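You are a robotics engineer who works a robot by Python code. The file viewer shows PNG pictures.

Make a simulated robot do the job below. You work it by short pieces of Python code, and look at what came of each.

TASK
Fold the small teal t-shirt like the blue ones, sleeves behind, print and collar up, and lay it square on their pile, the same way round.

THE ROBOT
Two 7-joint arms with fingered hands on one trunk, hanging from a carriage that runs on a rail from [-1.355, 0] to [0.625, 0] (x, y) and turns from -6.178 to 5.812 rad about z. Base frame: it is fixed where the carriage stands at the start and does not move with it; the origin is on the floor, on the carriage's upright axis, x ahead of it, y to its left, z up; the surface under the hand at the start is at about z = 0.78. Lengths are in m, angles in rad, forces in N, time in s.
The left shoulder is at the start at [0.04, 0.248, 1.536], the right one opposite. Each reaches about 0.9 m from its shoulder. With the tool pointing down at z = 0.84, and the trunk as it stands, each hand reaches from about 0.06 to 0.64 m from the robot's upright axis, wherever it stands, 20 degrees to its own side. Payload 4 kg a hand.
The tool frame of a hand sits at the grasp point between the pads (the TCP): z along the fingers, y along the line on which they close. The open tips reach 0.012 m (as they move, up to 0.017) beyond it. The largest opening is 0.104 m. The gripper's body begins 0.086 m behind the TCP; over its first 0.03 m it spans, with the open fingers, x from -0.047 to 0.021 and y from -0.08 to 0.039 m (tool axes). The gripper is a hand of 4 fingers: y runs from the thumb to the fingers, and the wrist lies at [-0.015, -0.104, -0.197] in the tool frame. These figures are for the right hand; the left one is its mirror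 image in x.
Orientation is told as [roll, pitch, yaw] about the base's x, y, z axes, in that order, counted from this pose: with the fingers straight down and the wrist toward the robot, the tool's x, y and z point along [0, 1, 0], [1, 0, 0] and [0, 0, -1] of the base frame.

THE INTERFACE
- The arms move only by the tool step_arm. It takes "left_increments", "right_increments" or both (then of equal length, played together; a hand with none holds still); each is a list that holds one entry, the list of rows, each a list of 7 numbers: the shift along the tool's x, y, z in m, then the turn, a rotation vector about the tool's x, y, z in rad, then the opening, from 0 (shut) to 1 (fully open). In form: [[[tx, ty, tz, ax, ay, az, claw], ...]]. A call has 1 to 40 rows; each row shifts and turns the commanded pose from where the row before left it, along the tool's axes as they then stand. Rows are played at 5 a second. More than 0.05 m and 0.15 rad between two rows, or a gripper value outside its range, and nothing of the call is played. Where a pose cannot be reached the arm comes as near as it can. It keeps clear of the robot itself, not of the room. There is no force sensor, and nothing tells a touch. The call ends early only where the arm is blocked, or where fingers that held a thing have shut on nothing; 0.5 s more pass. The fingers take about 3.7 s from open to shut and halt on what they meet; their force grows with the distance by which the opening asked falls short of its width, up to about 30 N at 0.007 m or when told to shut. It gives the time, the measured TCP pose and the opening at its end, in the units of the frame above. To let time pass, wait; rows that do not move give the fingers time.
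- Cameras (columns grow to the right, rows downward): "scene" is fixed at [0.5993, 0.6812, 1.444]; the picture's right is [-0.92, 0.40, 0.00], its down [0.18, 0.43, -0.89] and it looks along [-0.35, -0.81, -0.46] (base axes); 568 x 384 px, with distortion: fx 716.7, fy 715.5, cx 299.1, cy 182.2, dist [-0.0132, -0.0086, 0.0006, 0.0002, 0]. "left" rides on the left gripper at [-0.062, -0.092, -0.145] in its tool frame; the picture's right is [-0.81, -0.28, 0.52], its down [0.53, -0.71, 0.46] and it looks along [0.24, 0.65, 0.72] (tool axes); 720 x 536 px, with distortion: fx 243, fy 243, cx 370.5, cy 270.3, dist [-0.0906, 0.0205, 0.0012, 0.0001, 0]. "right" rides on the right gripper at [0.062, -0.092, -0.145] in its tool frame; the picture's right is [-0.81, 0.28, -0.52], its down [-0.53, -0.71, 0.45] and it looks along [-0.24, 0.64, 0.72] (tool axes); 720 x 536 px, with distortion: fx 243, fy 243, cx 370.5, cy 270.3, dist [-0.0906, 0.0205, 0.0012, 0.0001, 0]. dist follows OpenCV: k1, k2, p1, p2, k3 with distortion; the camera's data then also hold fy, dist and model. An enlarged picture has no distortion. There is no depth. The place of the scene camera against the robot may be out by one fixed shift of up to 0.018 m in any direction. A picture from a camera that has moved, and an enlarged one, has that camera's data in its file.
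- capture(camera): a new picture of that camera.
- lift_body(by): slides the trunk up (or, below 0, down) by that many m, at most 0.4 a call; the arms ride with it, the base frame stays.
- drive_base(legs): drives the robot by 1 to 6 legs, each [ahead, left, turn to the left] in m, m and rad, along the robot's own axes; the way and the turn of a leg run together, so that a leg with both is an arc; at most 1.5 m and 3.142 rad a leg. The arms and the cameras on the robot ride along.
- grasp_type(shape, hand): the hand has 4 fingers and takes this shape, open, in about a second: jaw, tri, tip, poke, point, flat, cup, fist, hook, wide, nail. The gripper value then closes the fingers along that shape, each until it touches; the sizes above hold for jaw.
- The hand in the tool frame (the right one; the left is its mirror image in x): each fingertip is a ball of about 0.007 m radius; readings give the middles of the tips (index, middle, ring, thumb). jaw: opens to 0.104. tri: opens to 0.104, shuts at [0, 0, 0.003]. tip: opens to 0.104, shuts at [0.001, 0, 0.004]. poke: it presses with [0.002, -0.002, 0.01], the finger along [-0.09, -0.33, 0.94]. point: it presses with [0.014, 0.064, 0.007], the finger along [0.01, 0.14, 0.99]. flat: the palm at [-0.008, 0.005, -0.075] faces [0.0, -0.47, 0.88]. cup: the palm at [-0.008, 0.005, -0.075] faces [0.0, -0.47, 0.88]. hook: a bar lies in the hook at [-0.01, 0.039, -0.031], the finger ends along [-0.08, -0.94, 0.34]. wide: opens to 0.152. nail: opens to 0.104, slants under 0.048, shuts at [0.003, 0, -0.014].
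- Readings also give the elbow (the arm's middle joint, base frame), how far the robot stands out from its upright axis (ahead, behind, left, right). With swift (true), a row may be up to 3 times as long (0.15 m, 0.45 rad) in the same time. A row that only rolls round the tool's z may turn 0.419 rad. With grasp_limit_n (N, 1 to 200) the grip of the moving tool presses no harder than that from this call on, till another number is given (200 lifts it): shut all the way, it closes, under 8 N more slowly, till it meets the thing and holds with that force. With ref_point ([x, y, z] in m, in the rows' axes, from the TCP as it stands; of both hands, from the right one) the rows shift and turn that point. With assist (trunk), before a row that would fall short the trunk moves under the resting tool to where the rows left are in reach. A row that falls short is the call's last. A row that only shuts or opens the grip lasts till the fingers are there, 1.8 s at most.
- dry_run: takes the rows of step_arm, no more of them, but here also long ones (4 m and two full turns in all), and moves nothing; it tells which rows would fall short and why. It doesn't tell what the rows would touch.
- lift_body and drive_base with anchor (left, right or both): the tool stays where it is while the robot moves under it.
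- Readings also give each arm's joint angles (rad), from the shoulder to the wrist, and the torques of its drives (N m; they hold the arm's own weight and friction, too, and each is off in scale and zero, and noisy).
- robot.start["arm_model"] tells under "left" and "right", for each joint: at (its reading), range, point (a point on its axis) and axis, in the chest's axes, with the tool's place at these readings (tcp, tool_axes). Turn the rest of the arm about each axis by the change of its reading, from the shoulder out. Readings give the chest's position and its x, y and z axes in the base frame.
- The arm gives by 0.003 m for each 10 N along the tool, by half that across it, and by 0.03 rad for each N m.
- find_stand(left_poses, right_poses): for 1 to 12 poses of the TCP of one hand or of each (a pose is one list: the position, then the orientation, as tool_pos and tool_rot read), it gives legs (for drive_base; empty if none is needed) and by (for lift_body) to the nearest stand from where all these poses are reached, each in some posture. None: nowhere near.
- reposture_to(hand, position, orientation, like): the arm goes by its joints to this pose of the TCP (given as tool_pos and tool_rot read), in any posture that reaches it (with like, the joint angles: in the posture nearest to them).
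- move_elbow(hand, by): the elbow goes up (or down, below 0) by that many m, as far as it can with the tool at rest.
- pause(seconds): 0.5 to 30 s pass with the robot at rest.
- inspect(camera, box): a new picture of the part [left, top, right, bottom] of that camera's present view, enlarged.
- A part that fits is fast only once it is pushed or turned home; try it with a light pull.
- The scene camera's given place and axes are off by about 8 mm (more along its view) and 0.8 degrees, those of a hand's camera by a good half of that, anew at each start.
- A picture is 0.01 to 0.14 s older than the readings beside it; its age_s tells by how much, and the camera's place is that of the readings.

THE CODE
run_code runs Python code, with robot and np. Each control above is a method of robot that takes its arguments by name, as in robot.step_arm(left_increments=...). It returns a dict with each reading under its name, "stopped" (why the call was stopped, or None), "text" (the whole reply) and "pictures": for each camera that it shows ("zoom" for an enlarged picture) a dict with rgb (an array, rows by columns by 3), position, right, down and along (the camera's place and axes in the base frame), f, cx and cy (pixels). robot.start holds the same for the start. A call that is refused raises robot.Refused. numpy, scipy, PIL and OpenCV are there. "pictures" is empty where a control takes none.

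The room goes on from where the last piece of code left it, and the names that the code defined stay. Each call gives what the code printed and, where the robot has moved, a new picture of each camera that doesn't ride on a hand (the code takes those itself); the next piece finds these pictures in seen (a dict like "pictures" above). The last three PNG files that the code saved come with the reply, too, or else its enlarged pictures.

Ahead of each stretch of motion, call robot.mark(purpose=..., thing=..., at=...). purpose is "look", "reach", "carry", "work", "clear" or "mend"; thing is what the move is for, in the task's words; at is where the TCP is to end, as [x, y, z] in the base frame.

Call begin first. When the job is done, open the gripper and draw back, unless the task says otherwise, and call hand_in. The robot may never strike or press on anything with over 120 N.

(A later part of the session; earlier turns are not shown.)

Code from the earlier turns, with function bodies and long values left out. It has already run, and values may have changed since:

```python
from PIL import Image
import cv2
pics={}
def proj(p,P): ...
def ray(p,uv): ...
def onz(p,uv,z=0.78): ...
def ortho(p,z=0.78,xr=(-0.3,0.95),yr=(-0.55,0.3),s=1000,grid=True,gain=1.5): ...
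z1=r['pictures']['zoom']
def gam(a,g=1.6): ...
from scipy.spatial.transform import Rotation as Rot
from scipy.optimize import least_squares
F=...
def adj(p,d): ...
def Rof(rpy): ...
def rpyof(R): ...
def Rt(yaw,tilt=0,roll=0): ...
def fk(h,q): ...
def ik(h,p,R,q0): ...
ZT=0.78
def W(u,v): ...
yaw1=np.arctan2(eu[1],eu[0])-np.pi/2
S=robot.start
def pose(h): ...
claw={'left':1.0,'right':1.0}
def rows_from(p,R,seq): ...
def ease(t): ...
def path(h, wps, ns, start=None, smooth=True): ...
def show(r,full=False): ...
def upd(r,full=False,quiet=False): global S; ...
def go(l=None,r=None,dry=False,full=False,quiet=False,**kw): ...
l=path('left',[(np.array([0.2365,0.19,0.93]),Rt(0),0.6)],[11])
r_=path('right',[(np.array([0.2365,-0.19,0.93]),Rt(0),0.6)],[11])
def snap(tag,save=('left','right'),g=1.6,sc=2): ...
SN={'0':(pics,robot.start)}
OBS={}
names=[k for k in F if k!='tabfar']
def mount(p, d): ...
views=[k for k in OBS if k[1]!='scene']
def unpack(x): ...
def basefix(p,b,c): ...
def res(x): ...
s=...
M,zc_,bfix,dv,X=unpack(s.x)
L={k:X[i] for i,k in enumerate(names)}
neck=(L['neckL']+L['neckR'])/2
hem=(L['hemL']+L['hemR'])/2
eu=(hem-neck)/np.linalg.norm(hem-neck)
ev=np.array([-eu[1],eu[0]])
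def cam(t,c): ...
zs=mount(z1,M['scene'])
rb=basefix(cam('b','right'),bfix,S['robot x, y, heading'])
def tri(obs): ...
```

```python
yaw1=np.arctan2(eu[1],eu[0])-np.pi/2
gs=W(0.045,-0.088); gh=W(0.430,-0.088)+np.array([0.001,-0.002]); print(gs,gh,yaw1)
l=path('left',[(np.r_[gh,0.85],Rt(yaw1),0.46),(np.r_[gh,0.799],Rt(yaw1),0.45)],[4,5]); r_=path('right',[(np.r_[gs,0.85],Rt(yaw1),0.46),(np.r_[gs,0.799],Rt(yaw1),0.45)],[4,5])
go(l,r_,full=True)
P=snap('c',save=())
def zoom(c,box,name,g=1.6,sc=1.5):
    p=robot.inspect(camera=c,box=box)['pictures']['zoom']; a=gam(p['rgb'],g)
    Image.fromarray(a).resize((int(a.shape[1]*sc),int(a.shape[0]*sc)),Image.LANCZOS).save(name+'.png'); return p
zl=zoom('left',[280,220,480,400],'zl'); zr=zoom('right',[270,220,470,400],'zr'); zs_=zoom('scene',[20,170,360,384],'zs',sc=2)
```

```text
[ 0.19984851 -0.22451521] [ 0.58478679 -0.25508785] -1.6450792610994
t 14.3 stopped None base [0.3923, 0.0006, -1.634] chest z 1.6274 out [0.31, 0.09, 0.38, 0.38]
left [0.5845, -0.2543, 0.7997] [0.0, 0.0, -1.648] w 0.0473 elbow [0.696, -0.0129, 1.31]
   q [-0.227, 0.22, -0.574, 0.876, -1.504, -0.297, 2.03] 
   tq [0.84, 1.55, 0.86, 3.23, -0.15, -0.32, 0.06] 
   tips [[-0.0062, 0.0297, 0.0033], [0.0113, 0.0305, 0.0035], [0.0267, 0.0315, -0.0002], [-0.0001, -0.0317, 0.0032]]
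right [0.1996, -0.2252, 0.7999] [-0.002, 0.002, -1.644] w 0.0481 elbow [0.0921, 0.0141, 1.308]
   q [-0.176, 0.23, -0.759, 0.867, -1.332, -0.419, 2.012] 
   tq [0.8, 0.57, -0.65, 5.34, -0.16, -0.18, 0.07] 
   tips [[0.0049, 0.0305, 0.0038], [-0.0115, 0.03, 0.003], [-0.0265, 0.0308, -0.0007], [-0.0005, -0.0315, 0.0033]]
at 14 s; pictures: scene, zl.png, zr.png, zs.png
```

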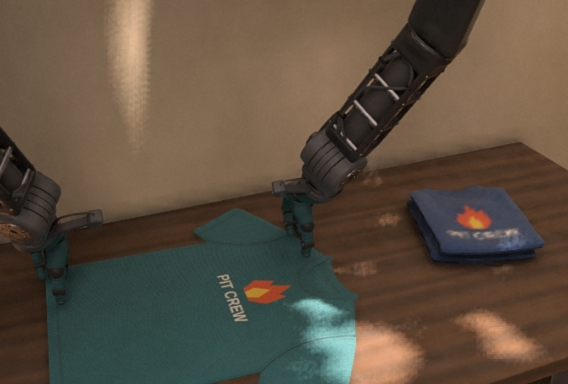

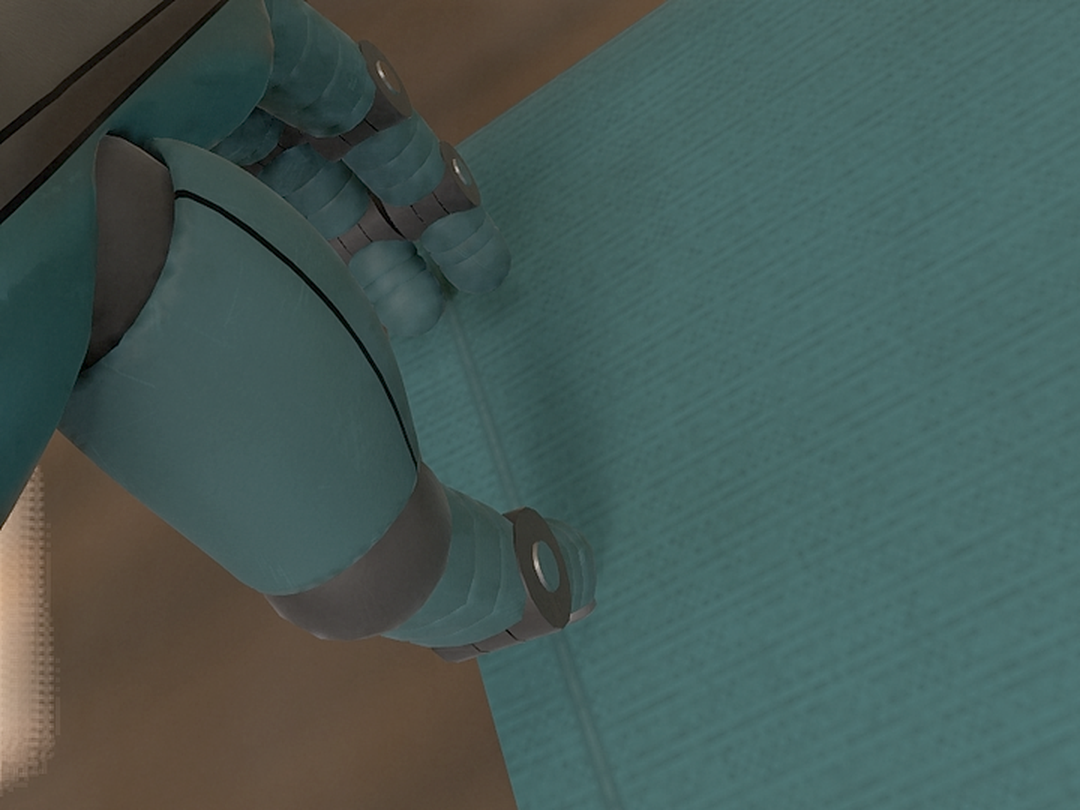

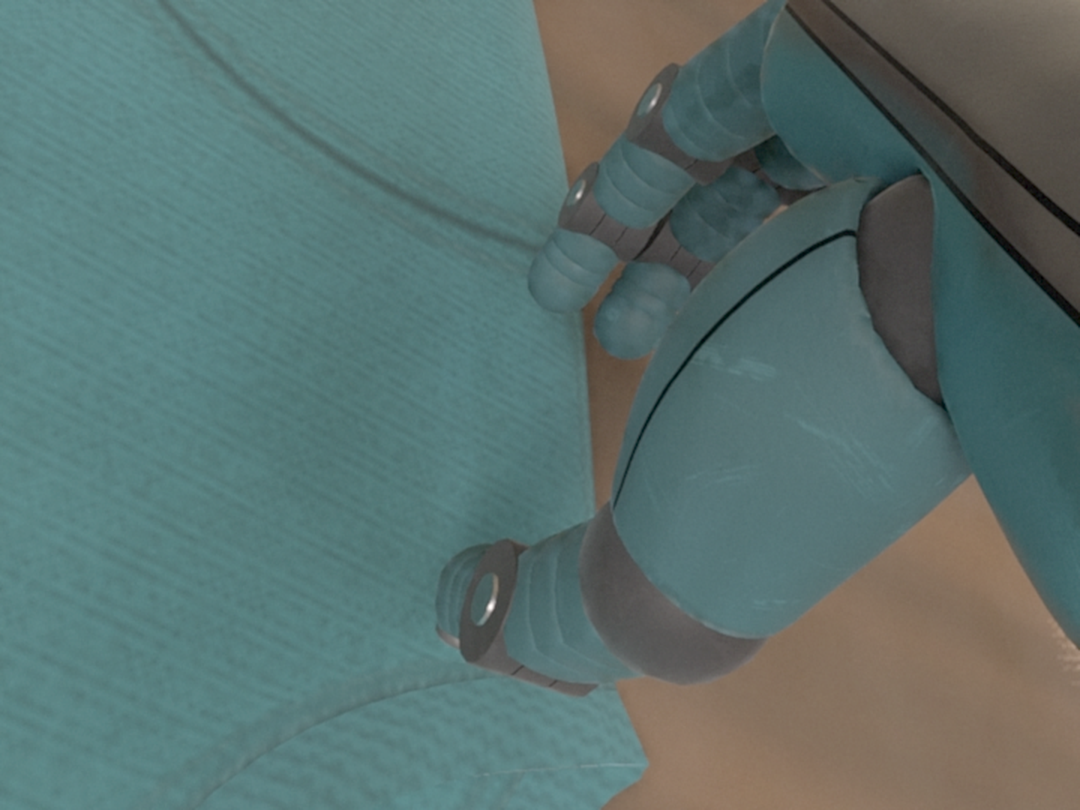

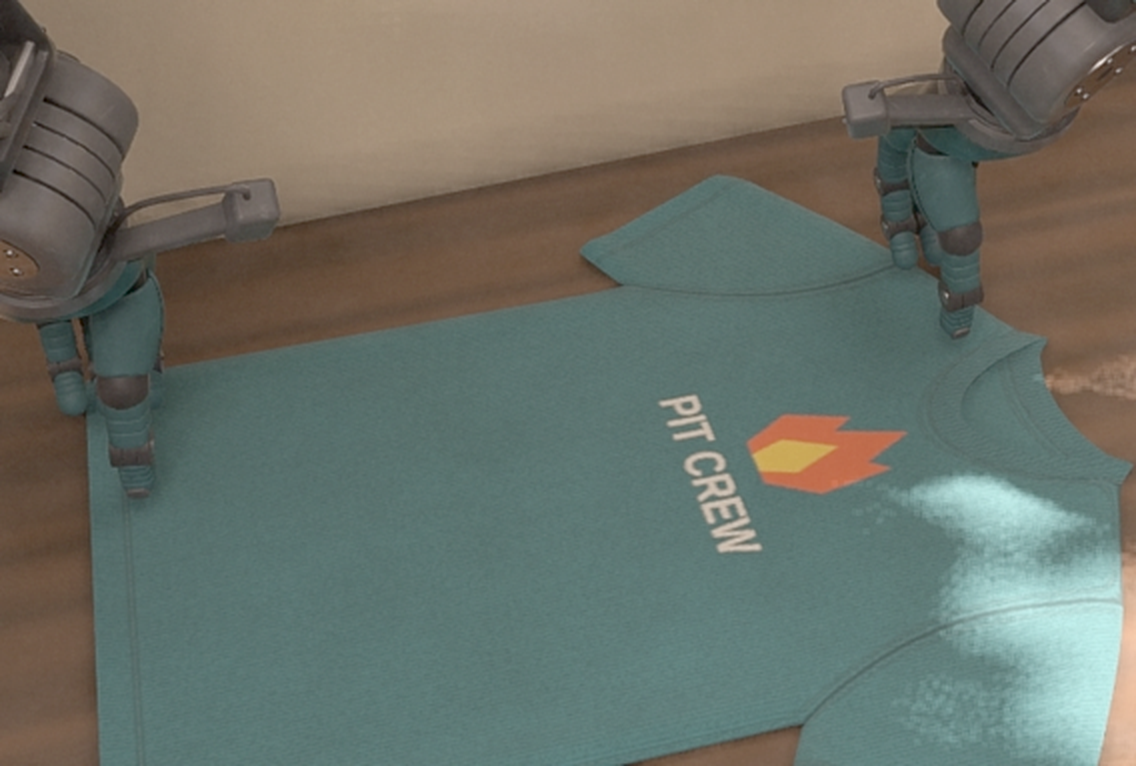

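```python
gs=W(0.051,-0.088)
def rel(h,d,n,c=None,dR=None):
    p,R=pose(h); return path(h,[(p+np.array(d,float),R if dR is None else dR@R,claw[h] if c is None else c)],[n])
go(rel('left',[0,0,-0.009],3),rel('right',[0.006*eu[0],0.006*eu[1],-0.009],3),full=True)
zl=zoom('left',[280,220,480,400],'zl',sc=1.2); zr=zoom('right',[270,220,470,400],'zr',sc=1.2)
```

```text
t 15.4 stopped None base [0.3923, 0.0006, -1.634] chest z 1.6276 out [0.31, 0.09, 0.38, 0.37]
left [0.5845, -0.2561, 0.7921] [-0.002, 0.001, -1.646] w 0.0484 elbow [0.691, -0.026, 1.3079]
   q [-0.183, 0.211, -0.621, 0.803, -1.576, -0.312, 2.145] 
   tq [0.13, 0.79, 0.66, 1.76, -0.04, -0.04, 0.01] 
   tips [[-0.0062, 0.0297, 0.0033], [0.0103, 0.0299, 0.0033], [0.0267, 0.0315, -0.0002], [0.0012, -0.0328, 0.0029]]
right [0.2057, -0.2254, 0.7914] [-0.003, 0.002, -1.642] w 0.0481 elbow [0.1031, 0.0022, 1.305]
   q [-0.14, 0.197, -0.787, 0.782, -1.4, -0.428, 2.103] 
   tq [1.13, 0.19, -0.72, 4.76, -0.12, -0.1, 0.06] 
   tips [[0.0049, 0.0305, 0.0038], [-0.0115, 0.03, 0.003], [-0.0265, 0.0308, -0.0007], [-0.0005, -0.0315, 0.0033]]
at 16 s; pictures: scene, zl.png, zr.png
```

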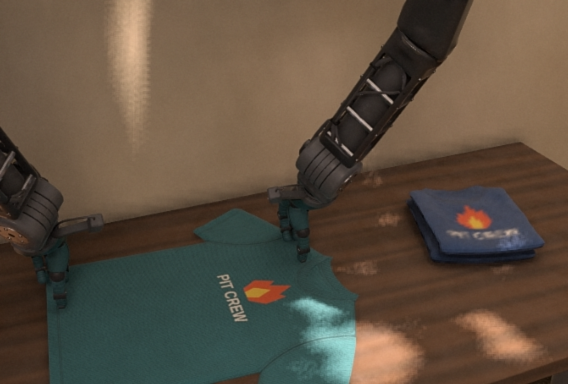

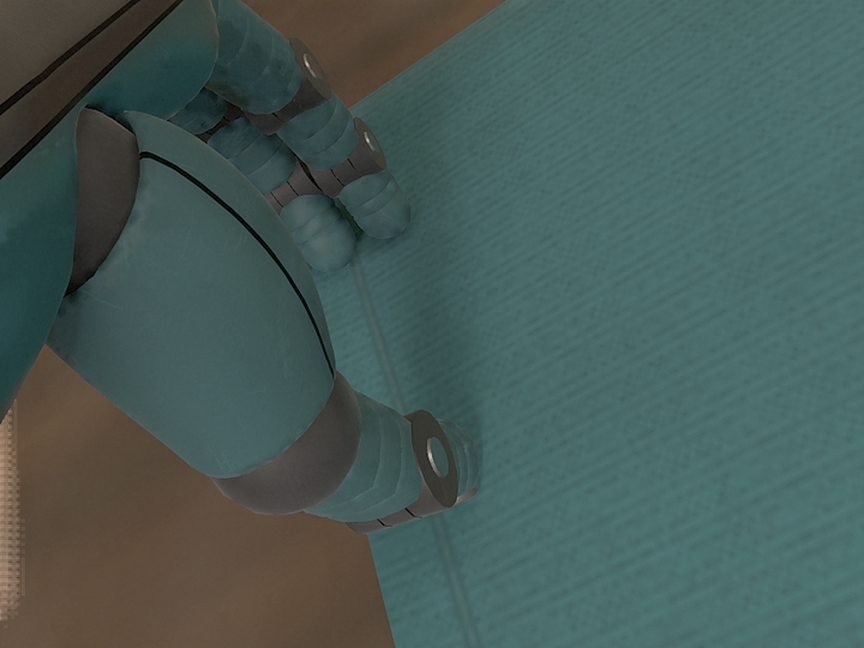

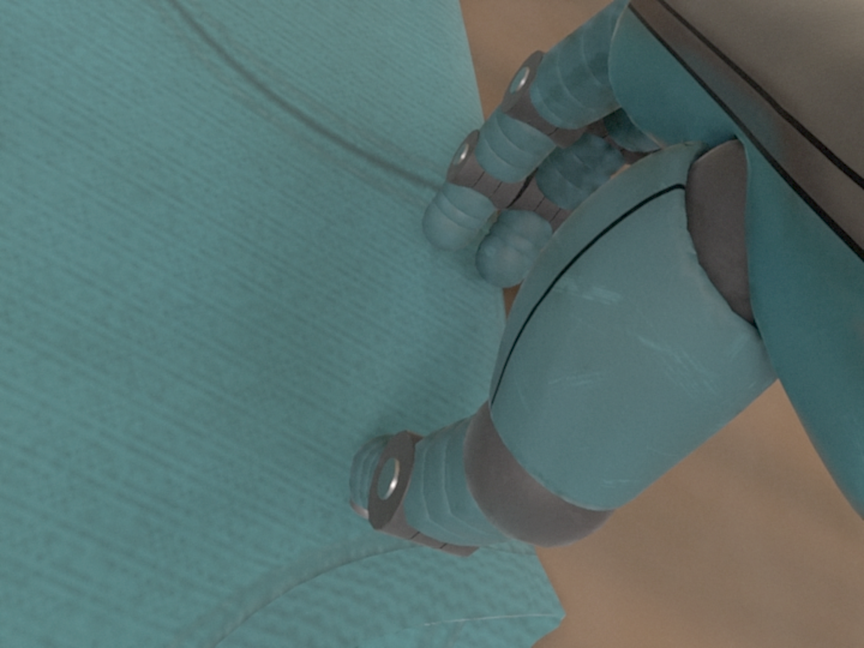

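```python
def hold(h,n,c=None): return [[0,0,0,0,0,0,claw[h] if c is None else c] for _ in range(n)]
go(None,[[0,0,0.002,0,0,0,claw['right']]],full=True)
```

```text
t 16.3 stopped None base [0.3923, 0.0006, -1.634] chest z 1.6276 out [0.31, 0.09, 0.38, 0.37]
left [0.5846, -0.2558, 0.7921] [0.0, -0.005, -1.646] w 0.0471 elbow [0.6922, -0.026, 1.3079]
   q [-0.182, 0.215, -0.632, 0.801, -1.592, -0.321, 2.171] 
   tq [1.03, 1.13, 0.49, 2.43, -0.08, -0.13, 0.03] 
   tips [[-0.0062, 0.0297, 0.0033], [0.0109, 0.0313, 0.0045], [0.0267, 0.0315, -0.0002], [0.0003, -0.0314, 0.0015]]
right [0.2062, -0.2258, 0.7903] [-0.002, 0.007, -1.644] w 0.0484 elbow [0.104, 0.0011, 1.3049]
   q [-0.136, 0.194, -0.787, 0.775, -1.396, -0.422, 2.101] 
   tq [-0.18, 0.81, -0.48, 2.74, 0.02, 0.06, -0.05] 
   tips [[0.0049, 0.0305, 0.0038], [-0.0115, 0.03, 0.003], [-0.0265, 0.0308, -0.0007], [-0.0005, -0.0315, 0.0033]]
at 16 s; pictures: scene
```

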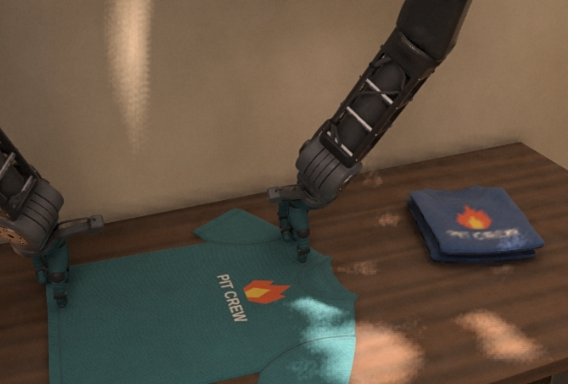

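```python
cl=[[0,0,0,0,0,0,float(c)] for c in np.linspace(0.45,0,13)[1:]]+[[0,0,0,0,0,0,0.0]]*2
go(cl,cl,full=True)
zl=zoom('left',[280,220,480,400],'zl',sc=1.4); zr=zoom('right',[270,220,470,400],'zr',sc=1.4); zs_=zoom('scene',[20,170,360,384],'zs',sc=2)
```

```text
t 23.3 stopped None base [0.3923, 0.0006, -1.634] chest z 1.6274 out [0.29, 0.09, 0.38, 0.37]
left [0.5844, -0.2557, 0.7917] [-0.002, -0.002, -1.648] w 0.0075 elbow [0.692, -0.0259, 1.3069]
   q [-0.182, 0.215, -0.63, 0.799, -1.588, -0.318, 2.166] 
   tq [0.17, 2.18, 0.65, 2.07, -0.12, -0.3, 0.04] 
   tips [[-0.004, 0.012, 0.0032], [0.0099, 0.0095, 0.0021], [0.0279, 0.0062, -0.0003], [-0.0007, -0.0022, 0.0003]]
right [0.2063, -0.2258, 0.7901] [-0.003, 0.0, -1.642] w 0.0051 elbow [0.104, 0.0001, 1.305]
   q [-0.134, 0.192, -0.794, 0.768, -1.415, -0.429, 2.124] 
   tq [-0.07, 1.57, -0.46, 3.47, 0.0, -0.11, 0.03] 
   tips [[0.0072, 0.007, 0.0021], [-0.0113, 0.0126, 0.0042], [-0.0269, 0.0055, 0.0014], [-0.0036, 0.0017, -0.0013]]
at 24 s; pictures: scene, zl.png, zr.png, zs.png
```

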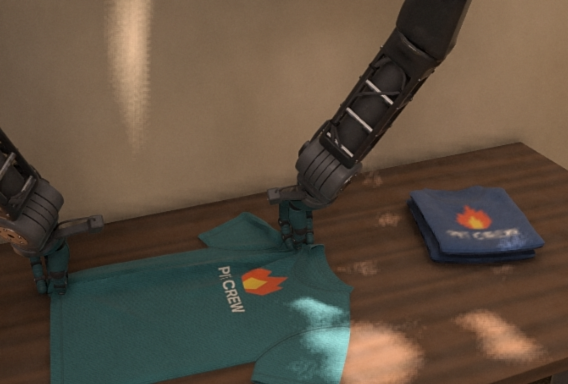

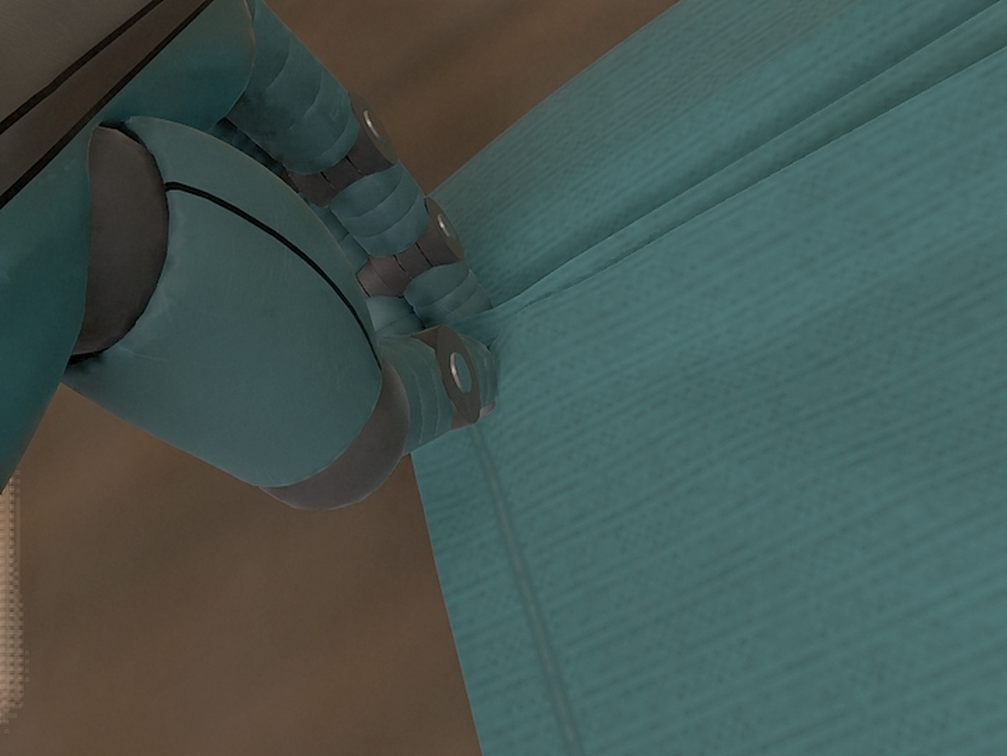

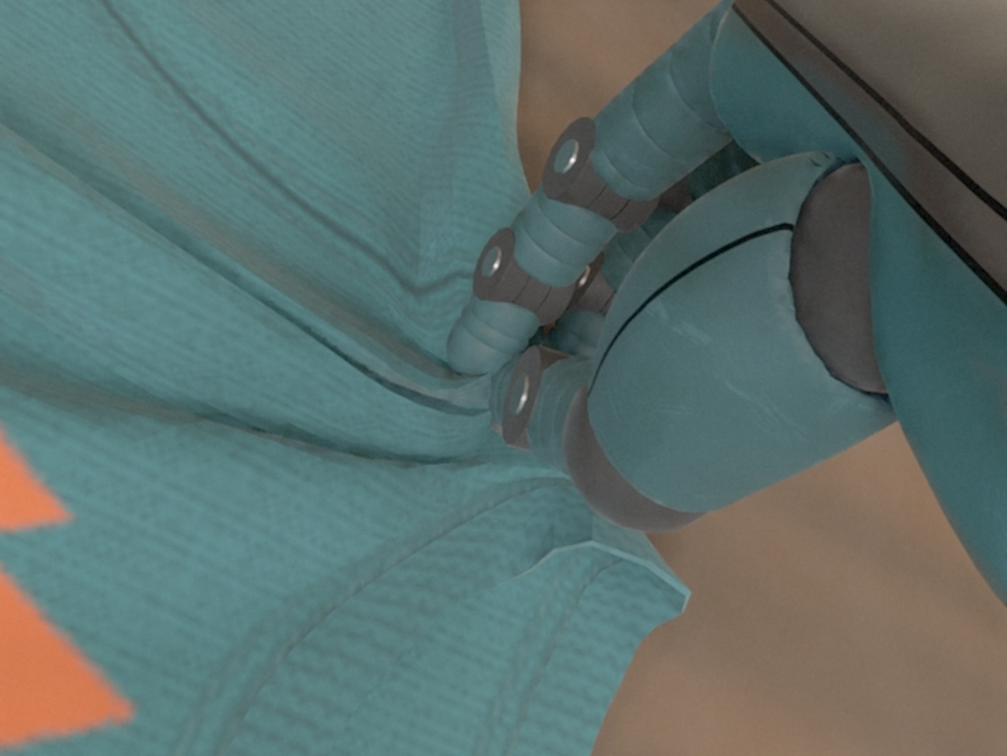

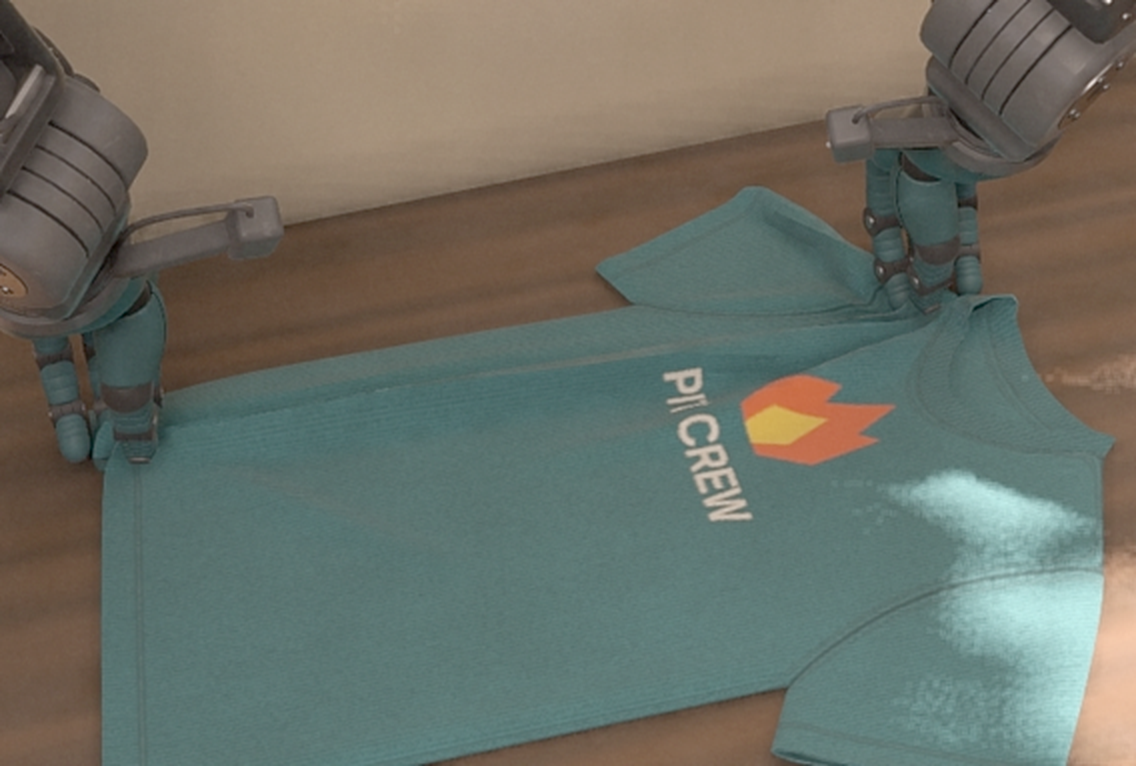

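```python
G={h:pose(h)[0].copy() for h in ['left','right']}
EU=np.r_[eu,0]; EV=np.r_[ev,0]
def sp(h,s,hh,t=0,c=0.0,out=0.001):
    p=G[h]+EV*s+EU*out*(1 if h=='left' else -1); p[2]=ZT+hh; return (p,Rt(yaw1,t),c)
def both(wps,ns,**kw): return [path(h,[sp(h,*w) for w in wps],ns,**kw) for h in ['left','right']]
go(*both([(0,.10),(-.02,.37),(.075,.26),(.15,.15),(.06,.07,.3),(-.015,.02,.6)],[4,10,6,6,6,6]),dry=True)
robot.mark(purpose='work',thing='teal t-shirt: fold both sides and sleeves behind',at=[float(x) for x in sp('right',-.015,.02)[0]])
go(*both([(0,.10)],[8]),full=True)
P=snap('d'); zs_=zoom('scene',[0,130,380,384],'zs',sc=2)
```

```text
every row is in reach
left fingertips at the last pose, as now bent (base frame): [[0.58, -0.278, 0.79], [0.594, -0.277, 0.792], [0.612, -0.278, 0.795], [0.584, -0.268, 0.8]]
right fingertips at the last pose, as now bent (base frame): [[0.211, -0.245, 0.794], [0.192, -0.248, 0.788], [0.176, -0.242, 0.796], [0.2, -0.241, 0.799]]
t 25.7 stopped None base [0.3923, 0.0006, -1.634] chest z 1.6274 out [0.29, 0.14, 0.44, 0.44]
left [0.5851, -0.2548, 0.8789] [0.0, 0.004, -1.648] w 0.0073 elbow [0.753, 0.036, 1.337]
   q [-0.415, 0.391, -0.569, 1.384, -0.819, -0.433, 1.368] 
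   tq [-0.06, 3.73, 1.32, 3.69, -0.54, 0.04, 0.09] 
   tips [[-0.004, 0.012, 0.0032], [0.0098, 0.0094, 0.0026], [0.0279, 0.0062, -0.0003], [-0.0007, -0.0022, 0.0003]]
right [0.2044, -0.2248, 0.8783] [0.0, 0.002, -1.642] w 0.0022 elbow [0.0451, 0.07, 1.3309]
   q [-0.363, 0.387, -0.7, 1.37, -0.869, -0.541, 1.492] 
   tq [-0.21, 2.27, 0.04, 6.26, -0.48, 0.01, 0.1] 
   tips [[0.0076, 0.0062, 0.0027], [-0.0118, 0.0126, 0.0052], [-0.027, 0.0045, 0.0], [-0.0018, 0.0041, -0.0016]]
at 26 s; pictures: scene, d_left.png, d_right.png, zs.png
```

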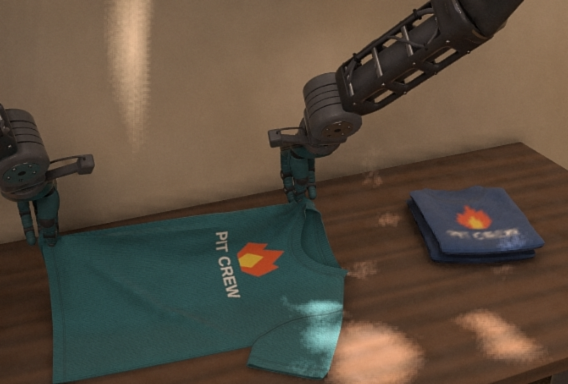

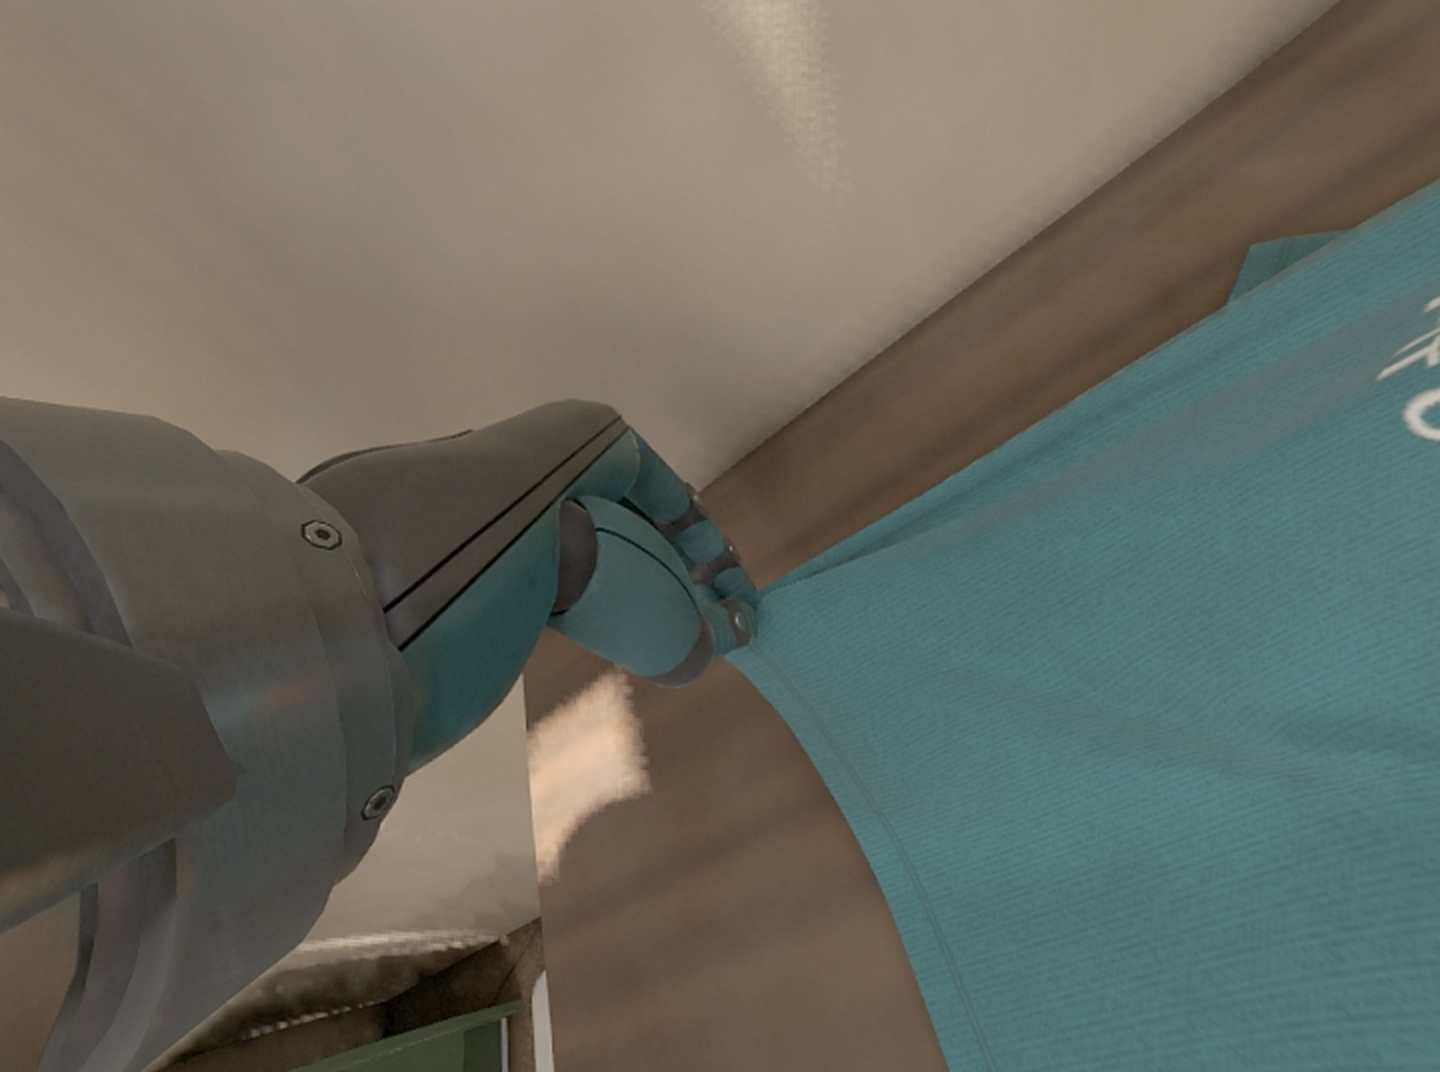

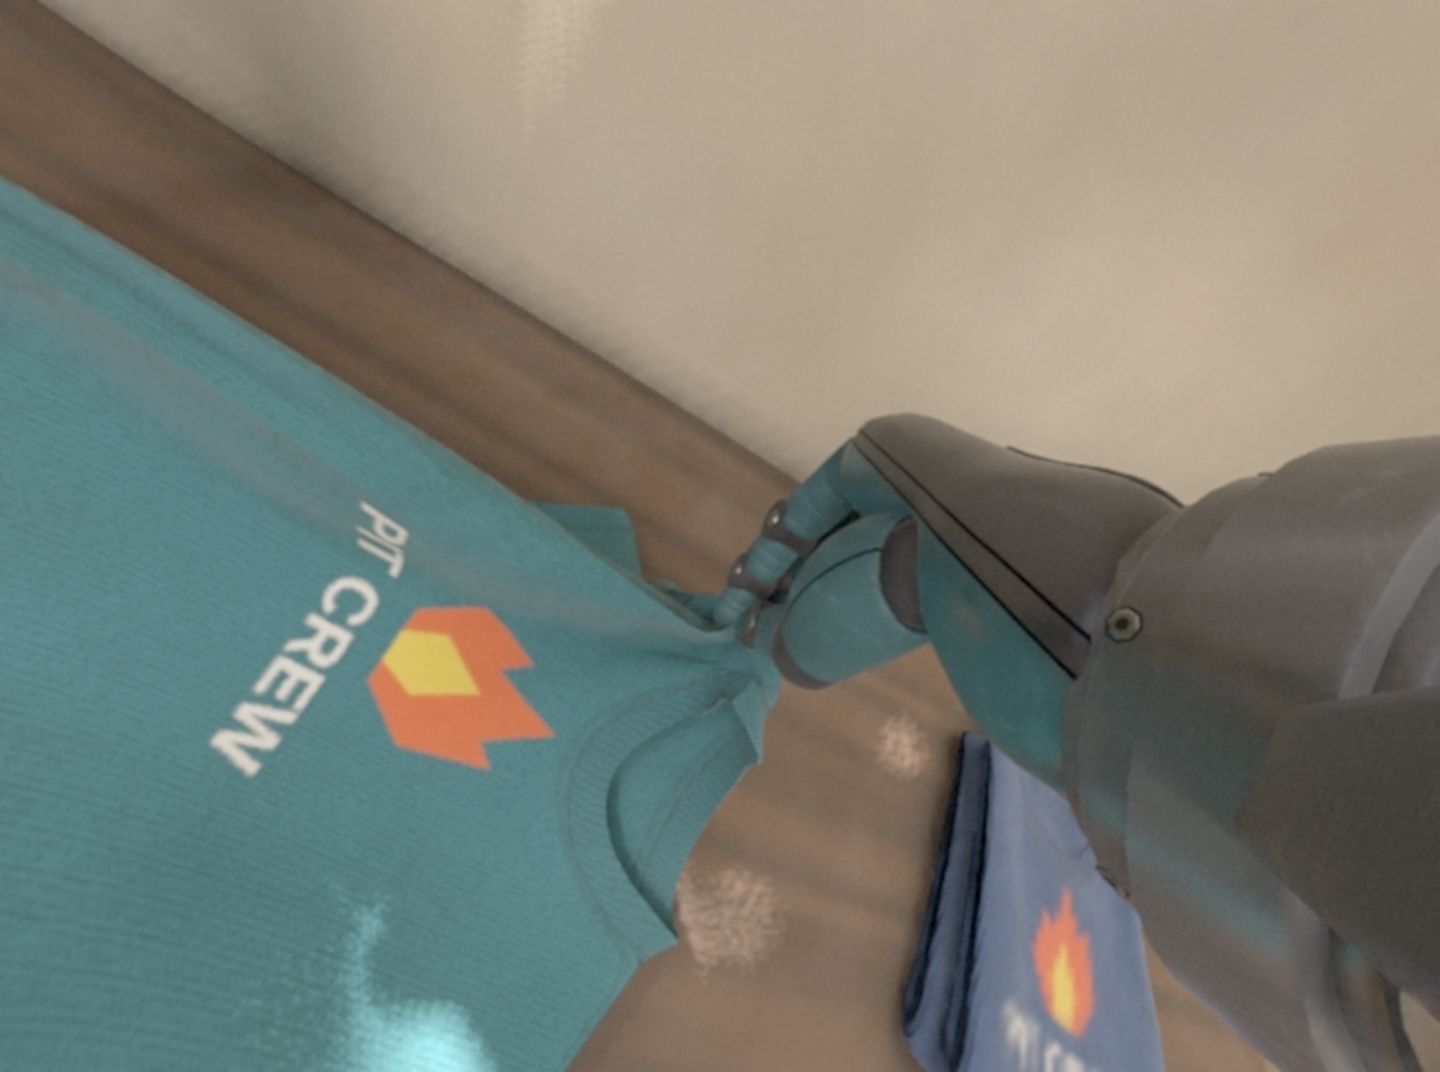

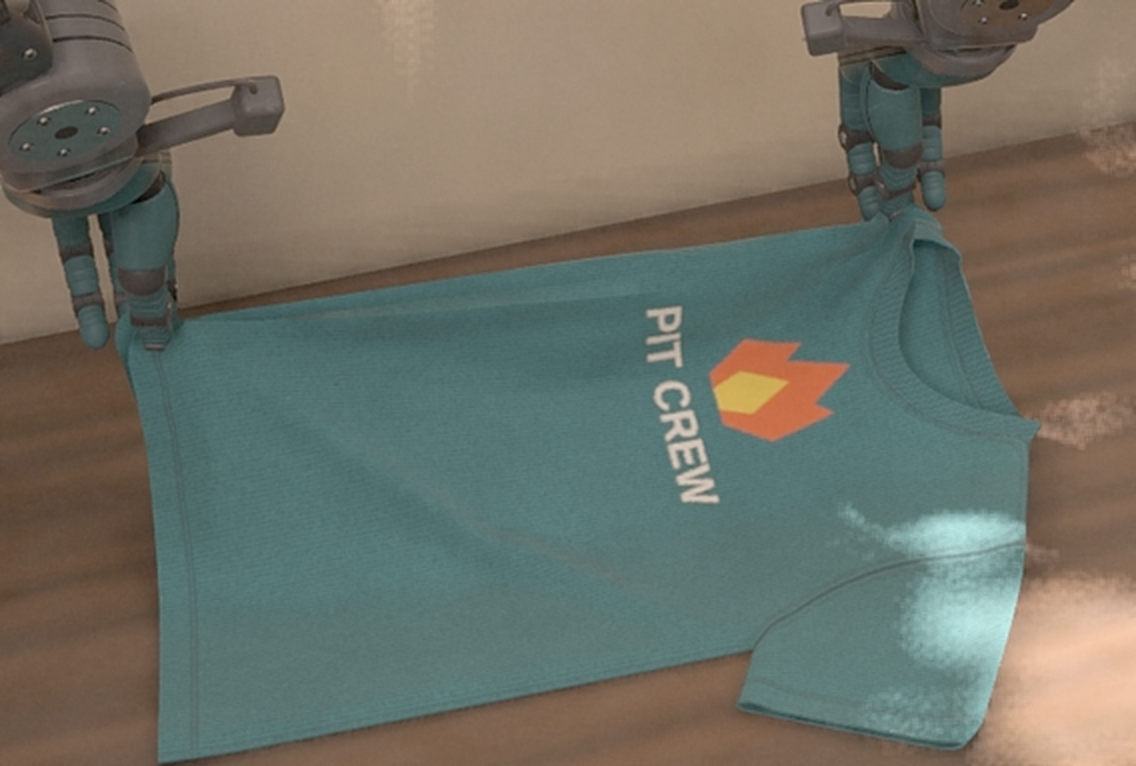

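```python
go(*both([(-.008,.27),(-.02,.365)],[9,8]),full=True)
P=snap('e'); 
```

```text
t 29.8 stopped None base [0.3923, 0.0006, -1.634] chest z 1.6271 out [0.31, 0.15, 0.56, 0.54]
left [0.5835, -0.2756, 1.145] [0.0, 0.001, -1.64] w 0.0073 elbow [0.8761, 0.039, 1.425]
   q [-0.618, 0.836, -0.487, 2.379, -0.288, -1.037, 1.058] 
   tq [0.28, 7.23, 2.56, 5.28, -0.75, 0.18, 0.03] 
   tips [[-0.004, 0.012, 0.0032], [0.0098, 0.0094, 0.0026], [0.0279, 0.0062, -0.0003], [-0.0007, -0.0022, 0.0003]]
right [0.2031, -0.2457, 1.1455] [-0.002, 0.002, -1.651] w 0.0022 elbow [-0.0621, 0.0921, 1.4019]
   q [-0.525, 0.768, -0.632, 2.372, -0.372, -1.138, 1.086] 
   tq [0.03, 4.78, 1.29, 8.51, -0.62, 0.21, 0.07] 
   tips [[0.0076, 0.0062, 0.0027], [-0.0118, 0.0126, 0.0052], [-0.027, 0.0045, 0.0], [-0.0018, 0.0041, -0.0016]]
at 30 s; pictures: scene, e_left.png, e_right.png
```

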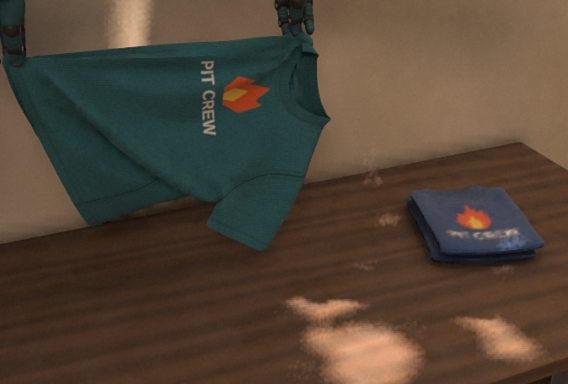

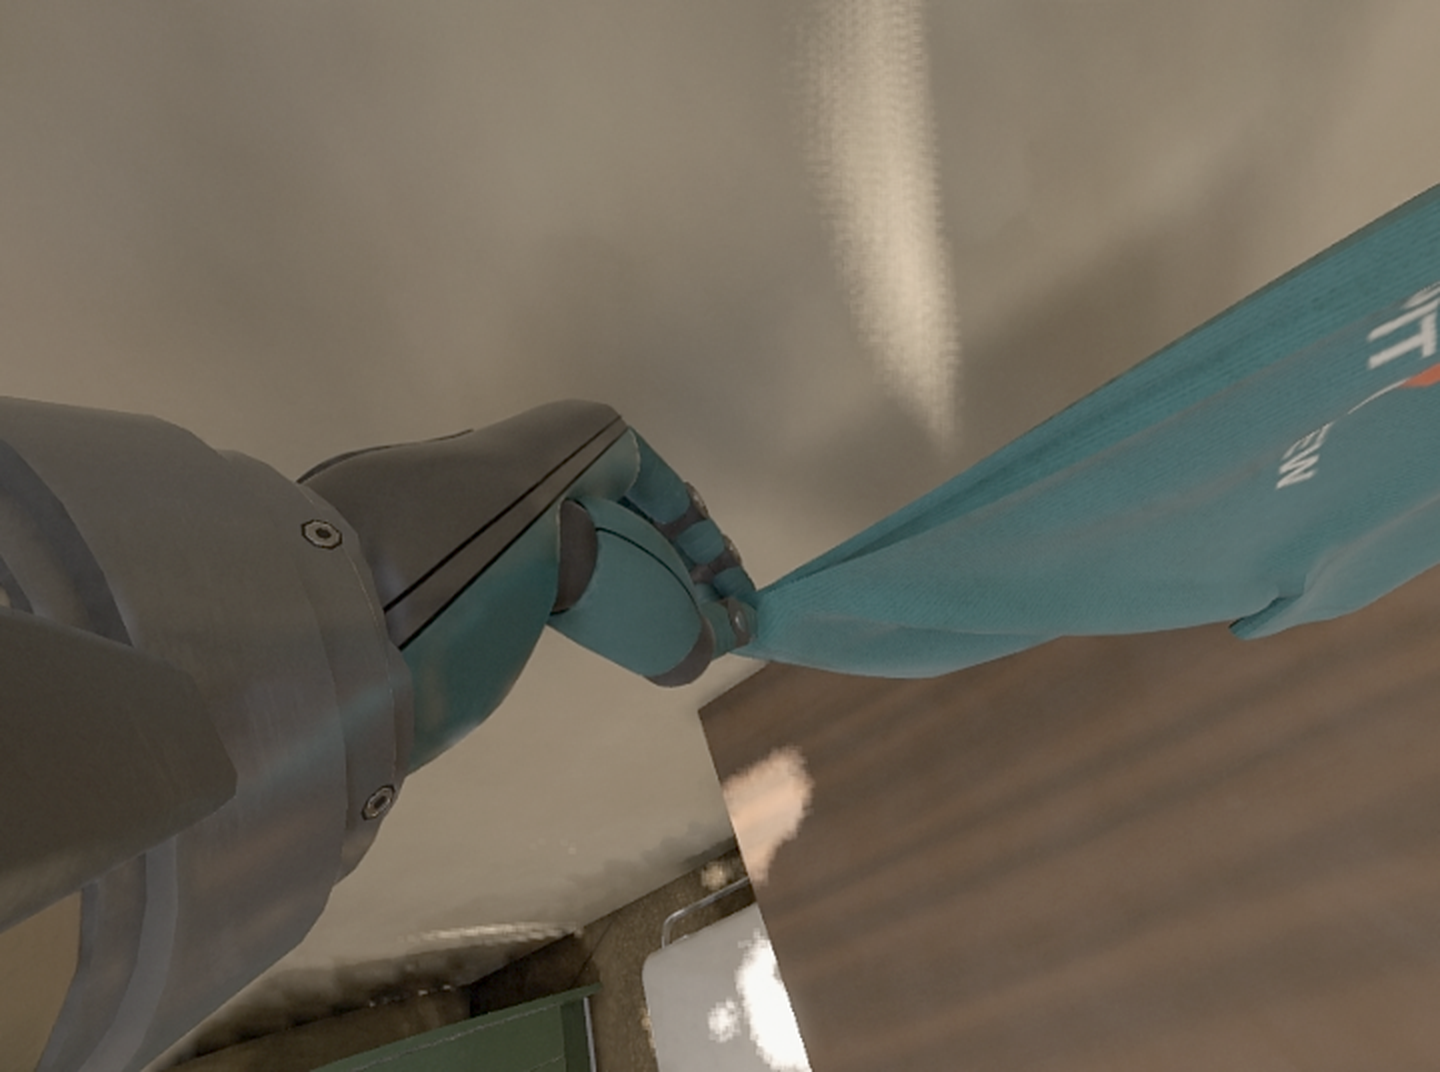

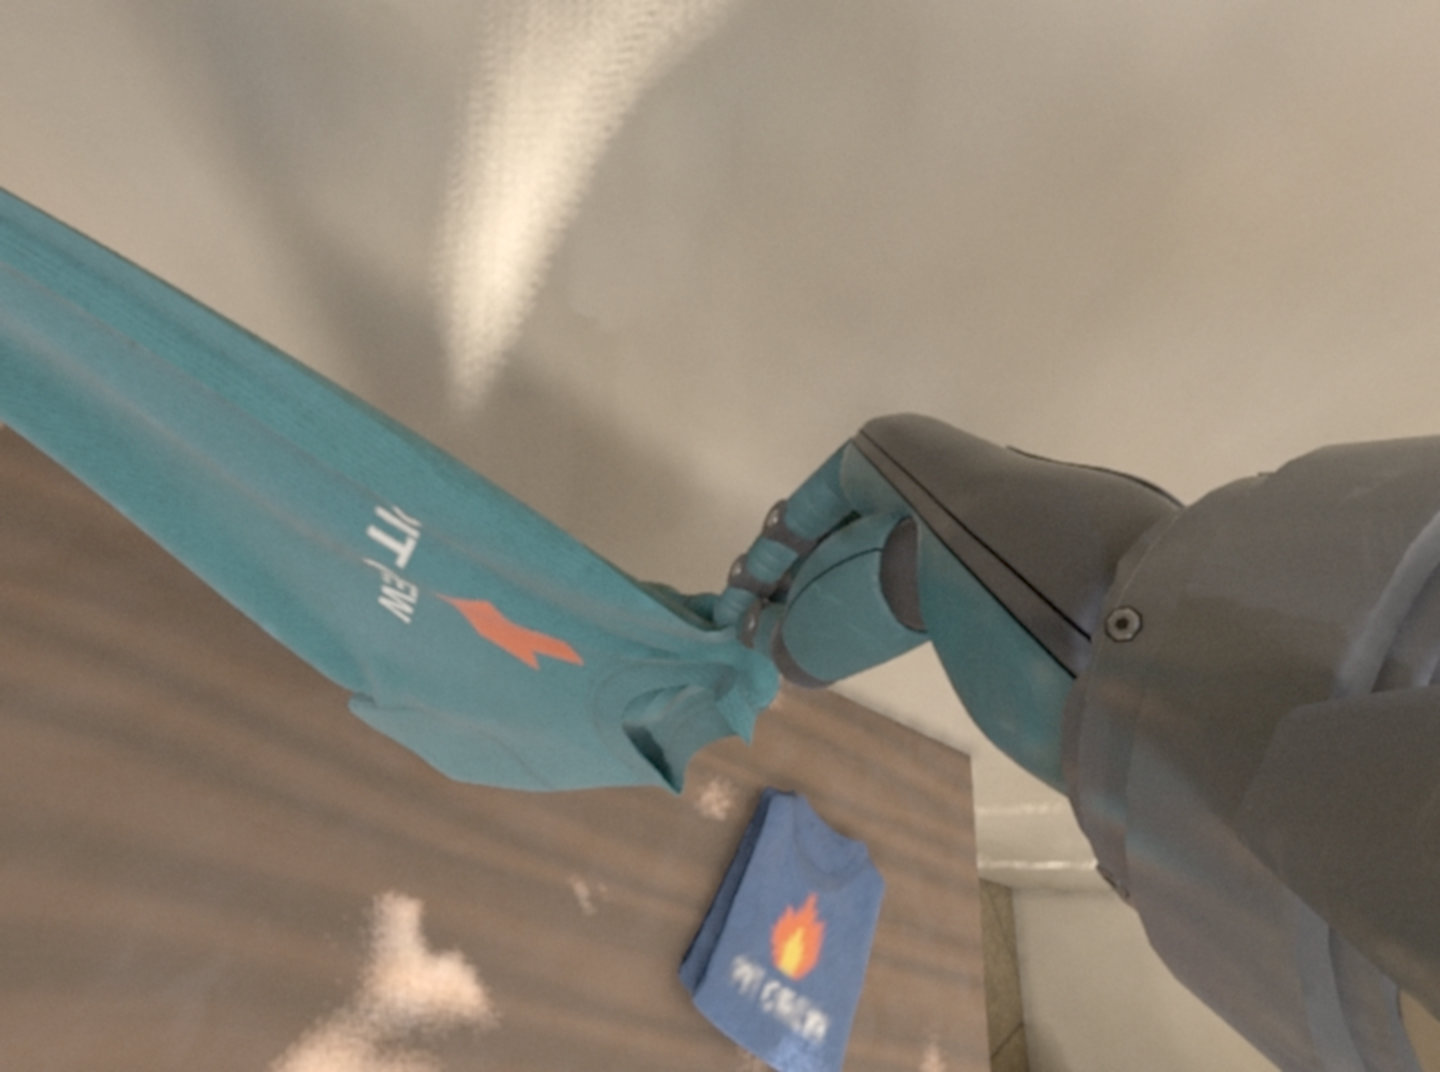

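```python
zs_=zoom('scene',[0,10,360,270],'zs',g=1.9,sc=2.2)
z2_=zoom('scene',[0,30,200,240],'zs2',g=2.0,sc=2.2)
```

```text
at 30 s; pictures: zs.png, zs2.png
```

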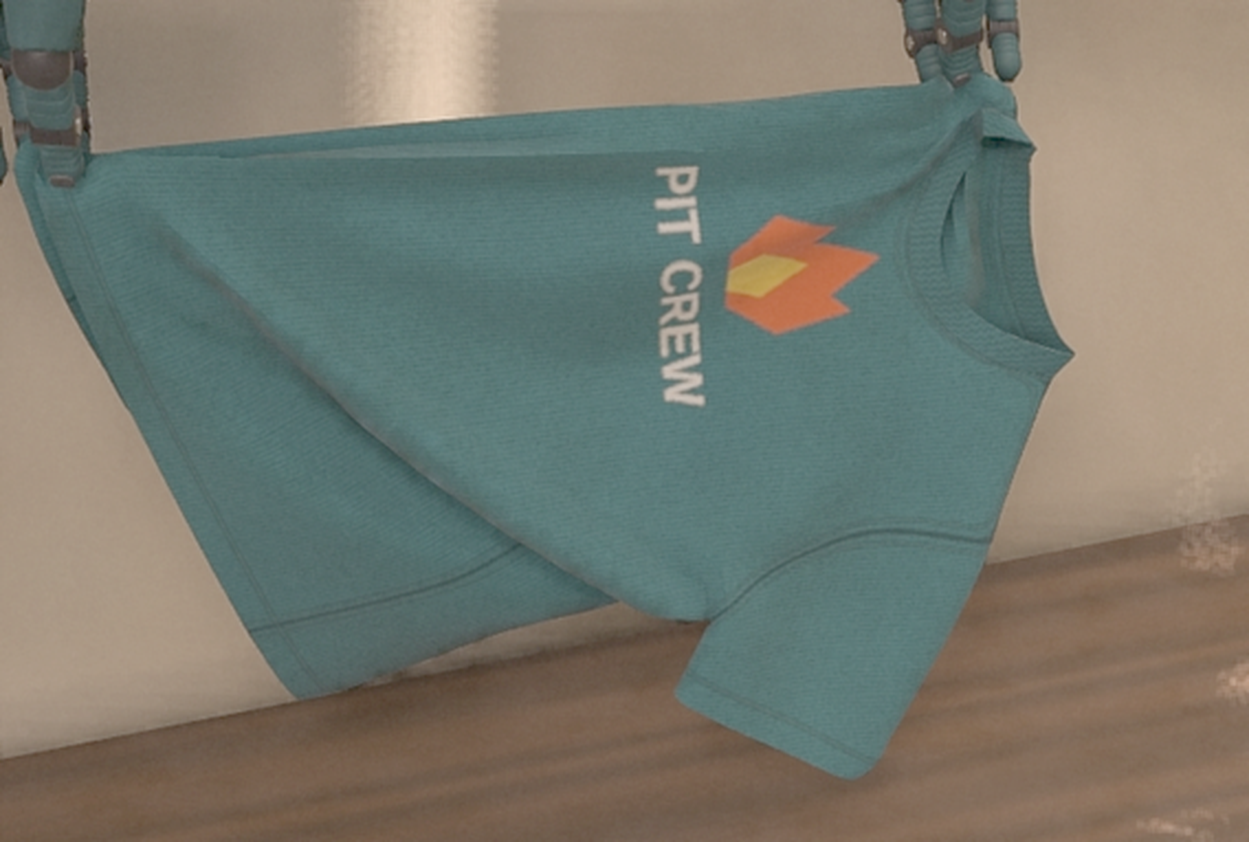

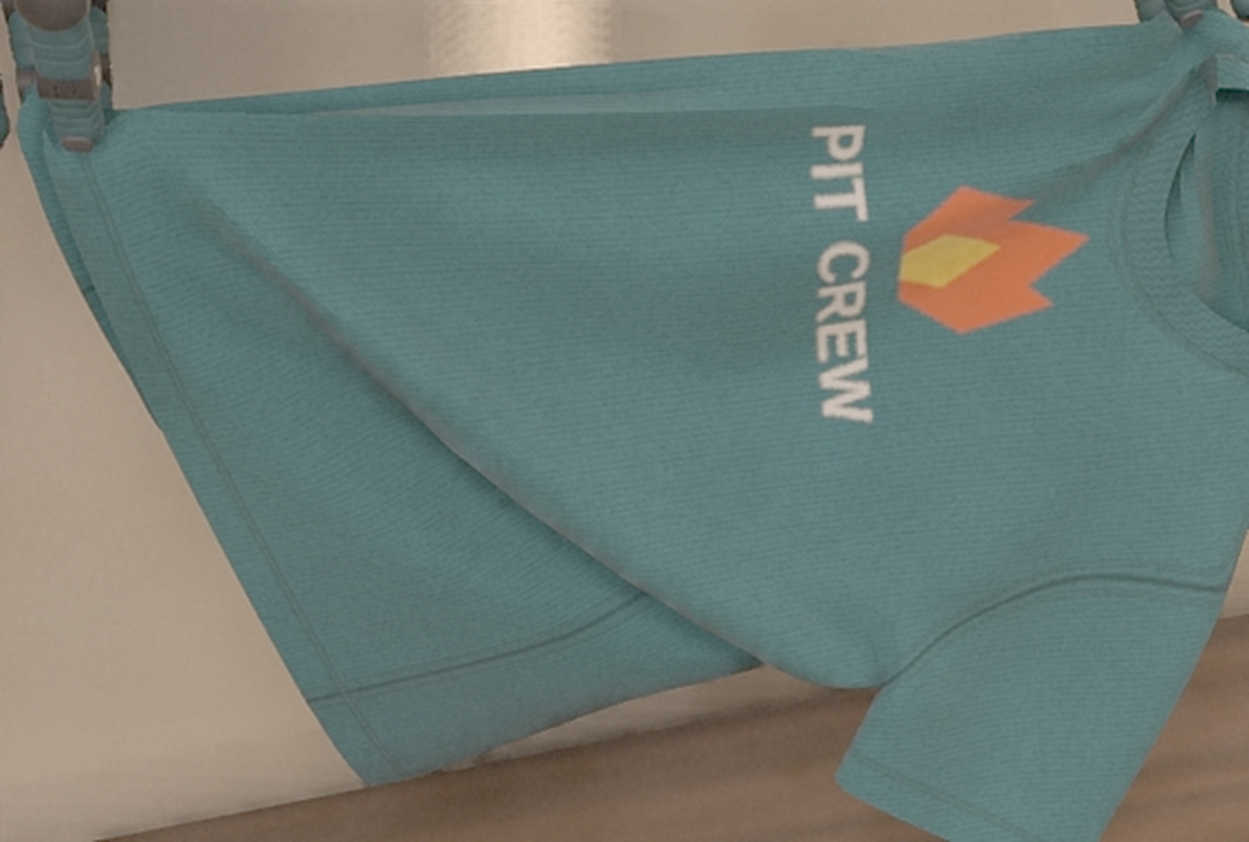

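```python
def vplane(p,o,ur=(-0.08,0.52),zr=(0.74,1.2),s=2000,g=1.9):
    us=np.arange(ur[0],ur[1],1/s); zs=np.arange(zr[1],zr[0],-1/s); U,Z=np.meshgrid(us,zs)
    Pp=np.stack([o[0]+U*eu[0],o[1]+U*eu[1],Z],-1); uv=proj(p,Pp).astype(np.float32)
    im=gam(cv2.remap(p['rgb'],uv[...,0],uv[...,1],cv2.INTER_CUBIC),g); ov=im.copy()
    for u in np.arange(-0.05,ur[1],0.05): x=int((u-ur[0])*s); cv2.line(ov,(x,0),(x,im.shape[0]),(255,255,255),1); cv2.putText(im,f'{u:.2f}',(x+2,14),0,0.45,(255,255,0),1)
    for h in np.arange(0,0.42,0.05): y=int((zr[1]-ZT-h)*s); cv2.line(ov,(0,y),(im.shape[1],y),(255,255,255),1); cv2.putText(im,f'{h:.2f}',(2,y-2),0,0.45,(255,255,0),1)
    return cv2.addWeighted(ov,0.25,im,0.75,0)
o=pose('right')[0]-EU*0.051
Image.fromarray(vplane(mount(zs_,M['scene']),o)).save('vp.png')
```

```text
at 30 s; pictures: vp.png
```

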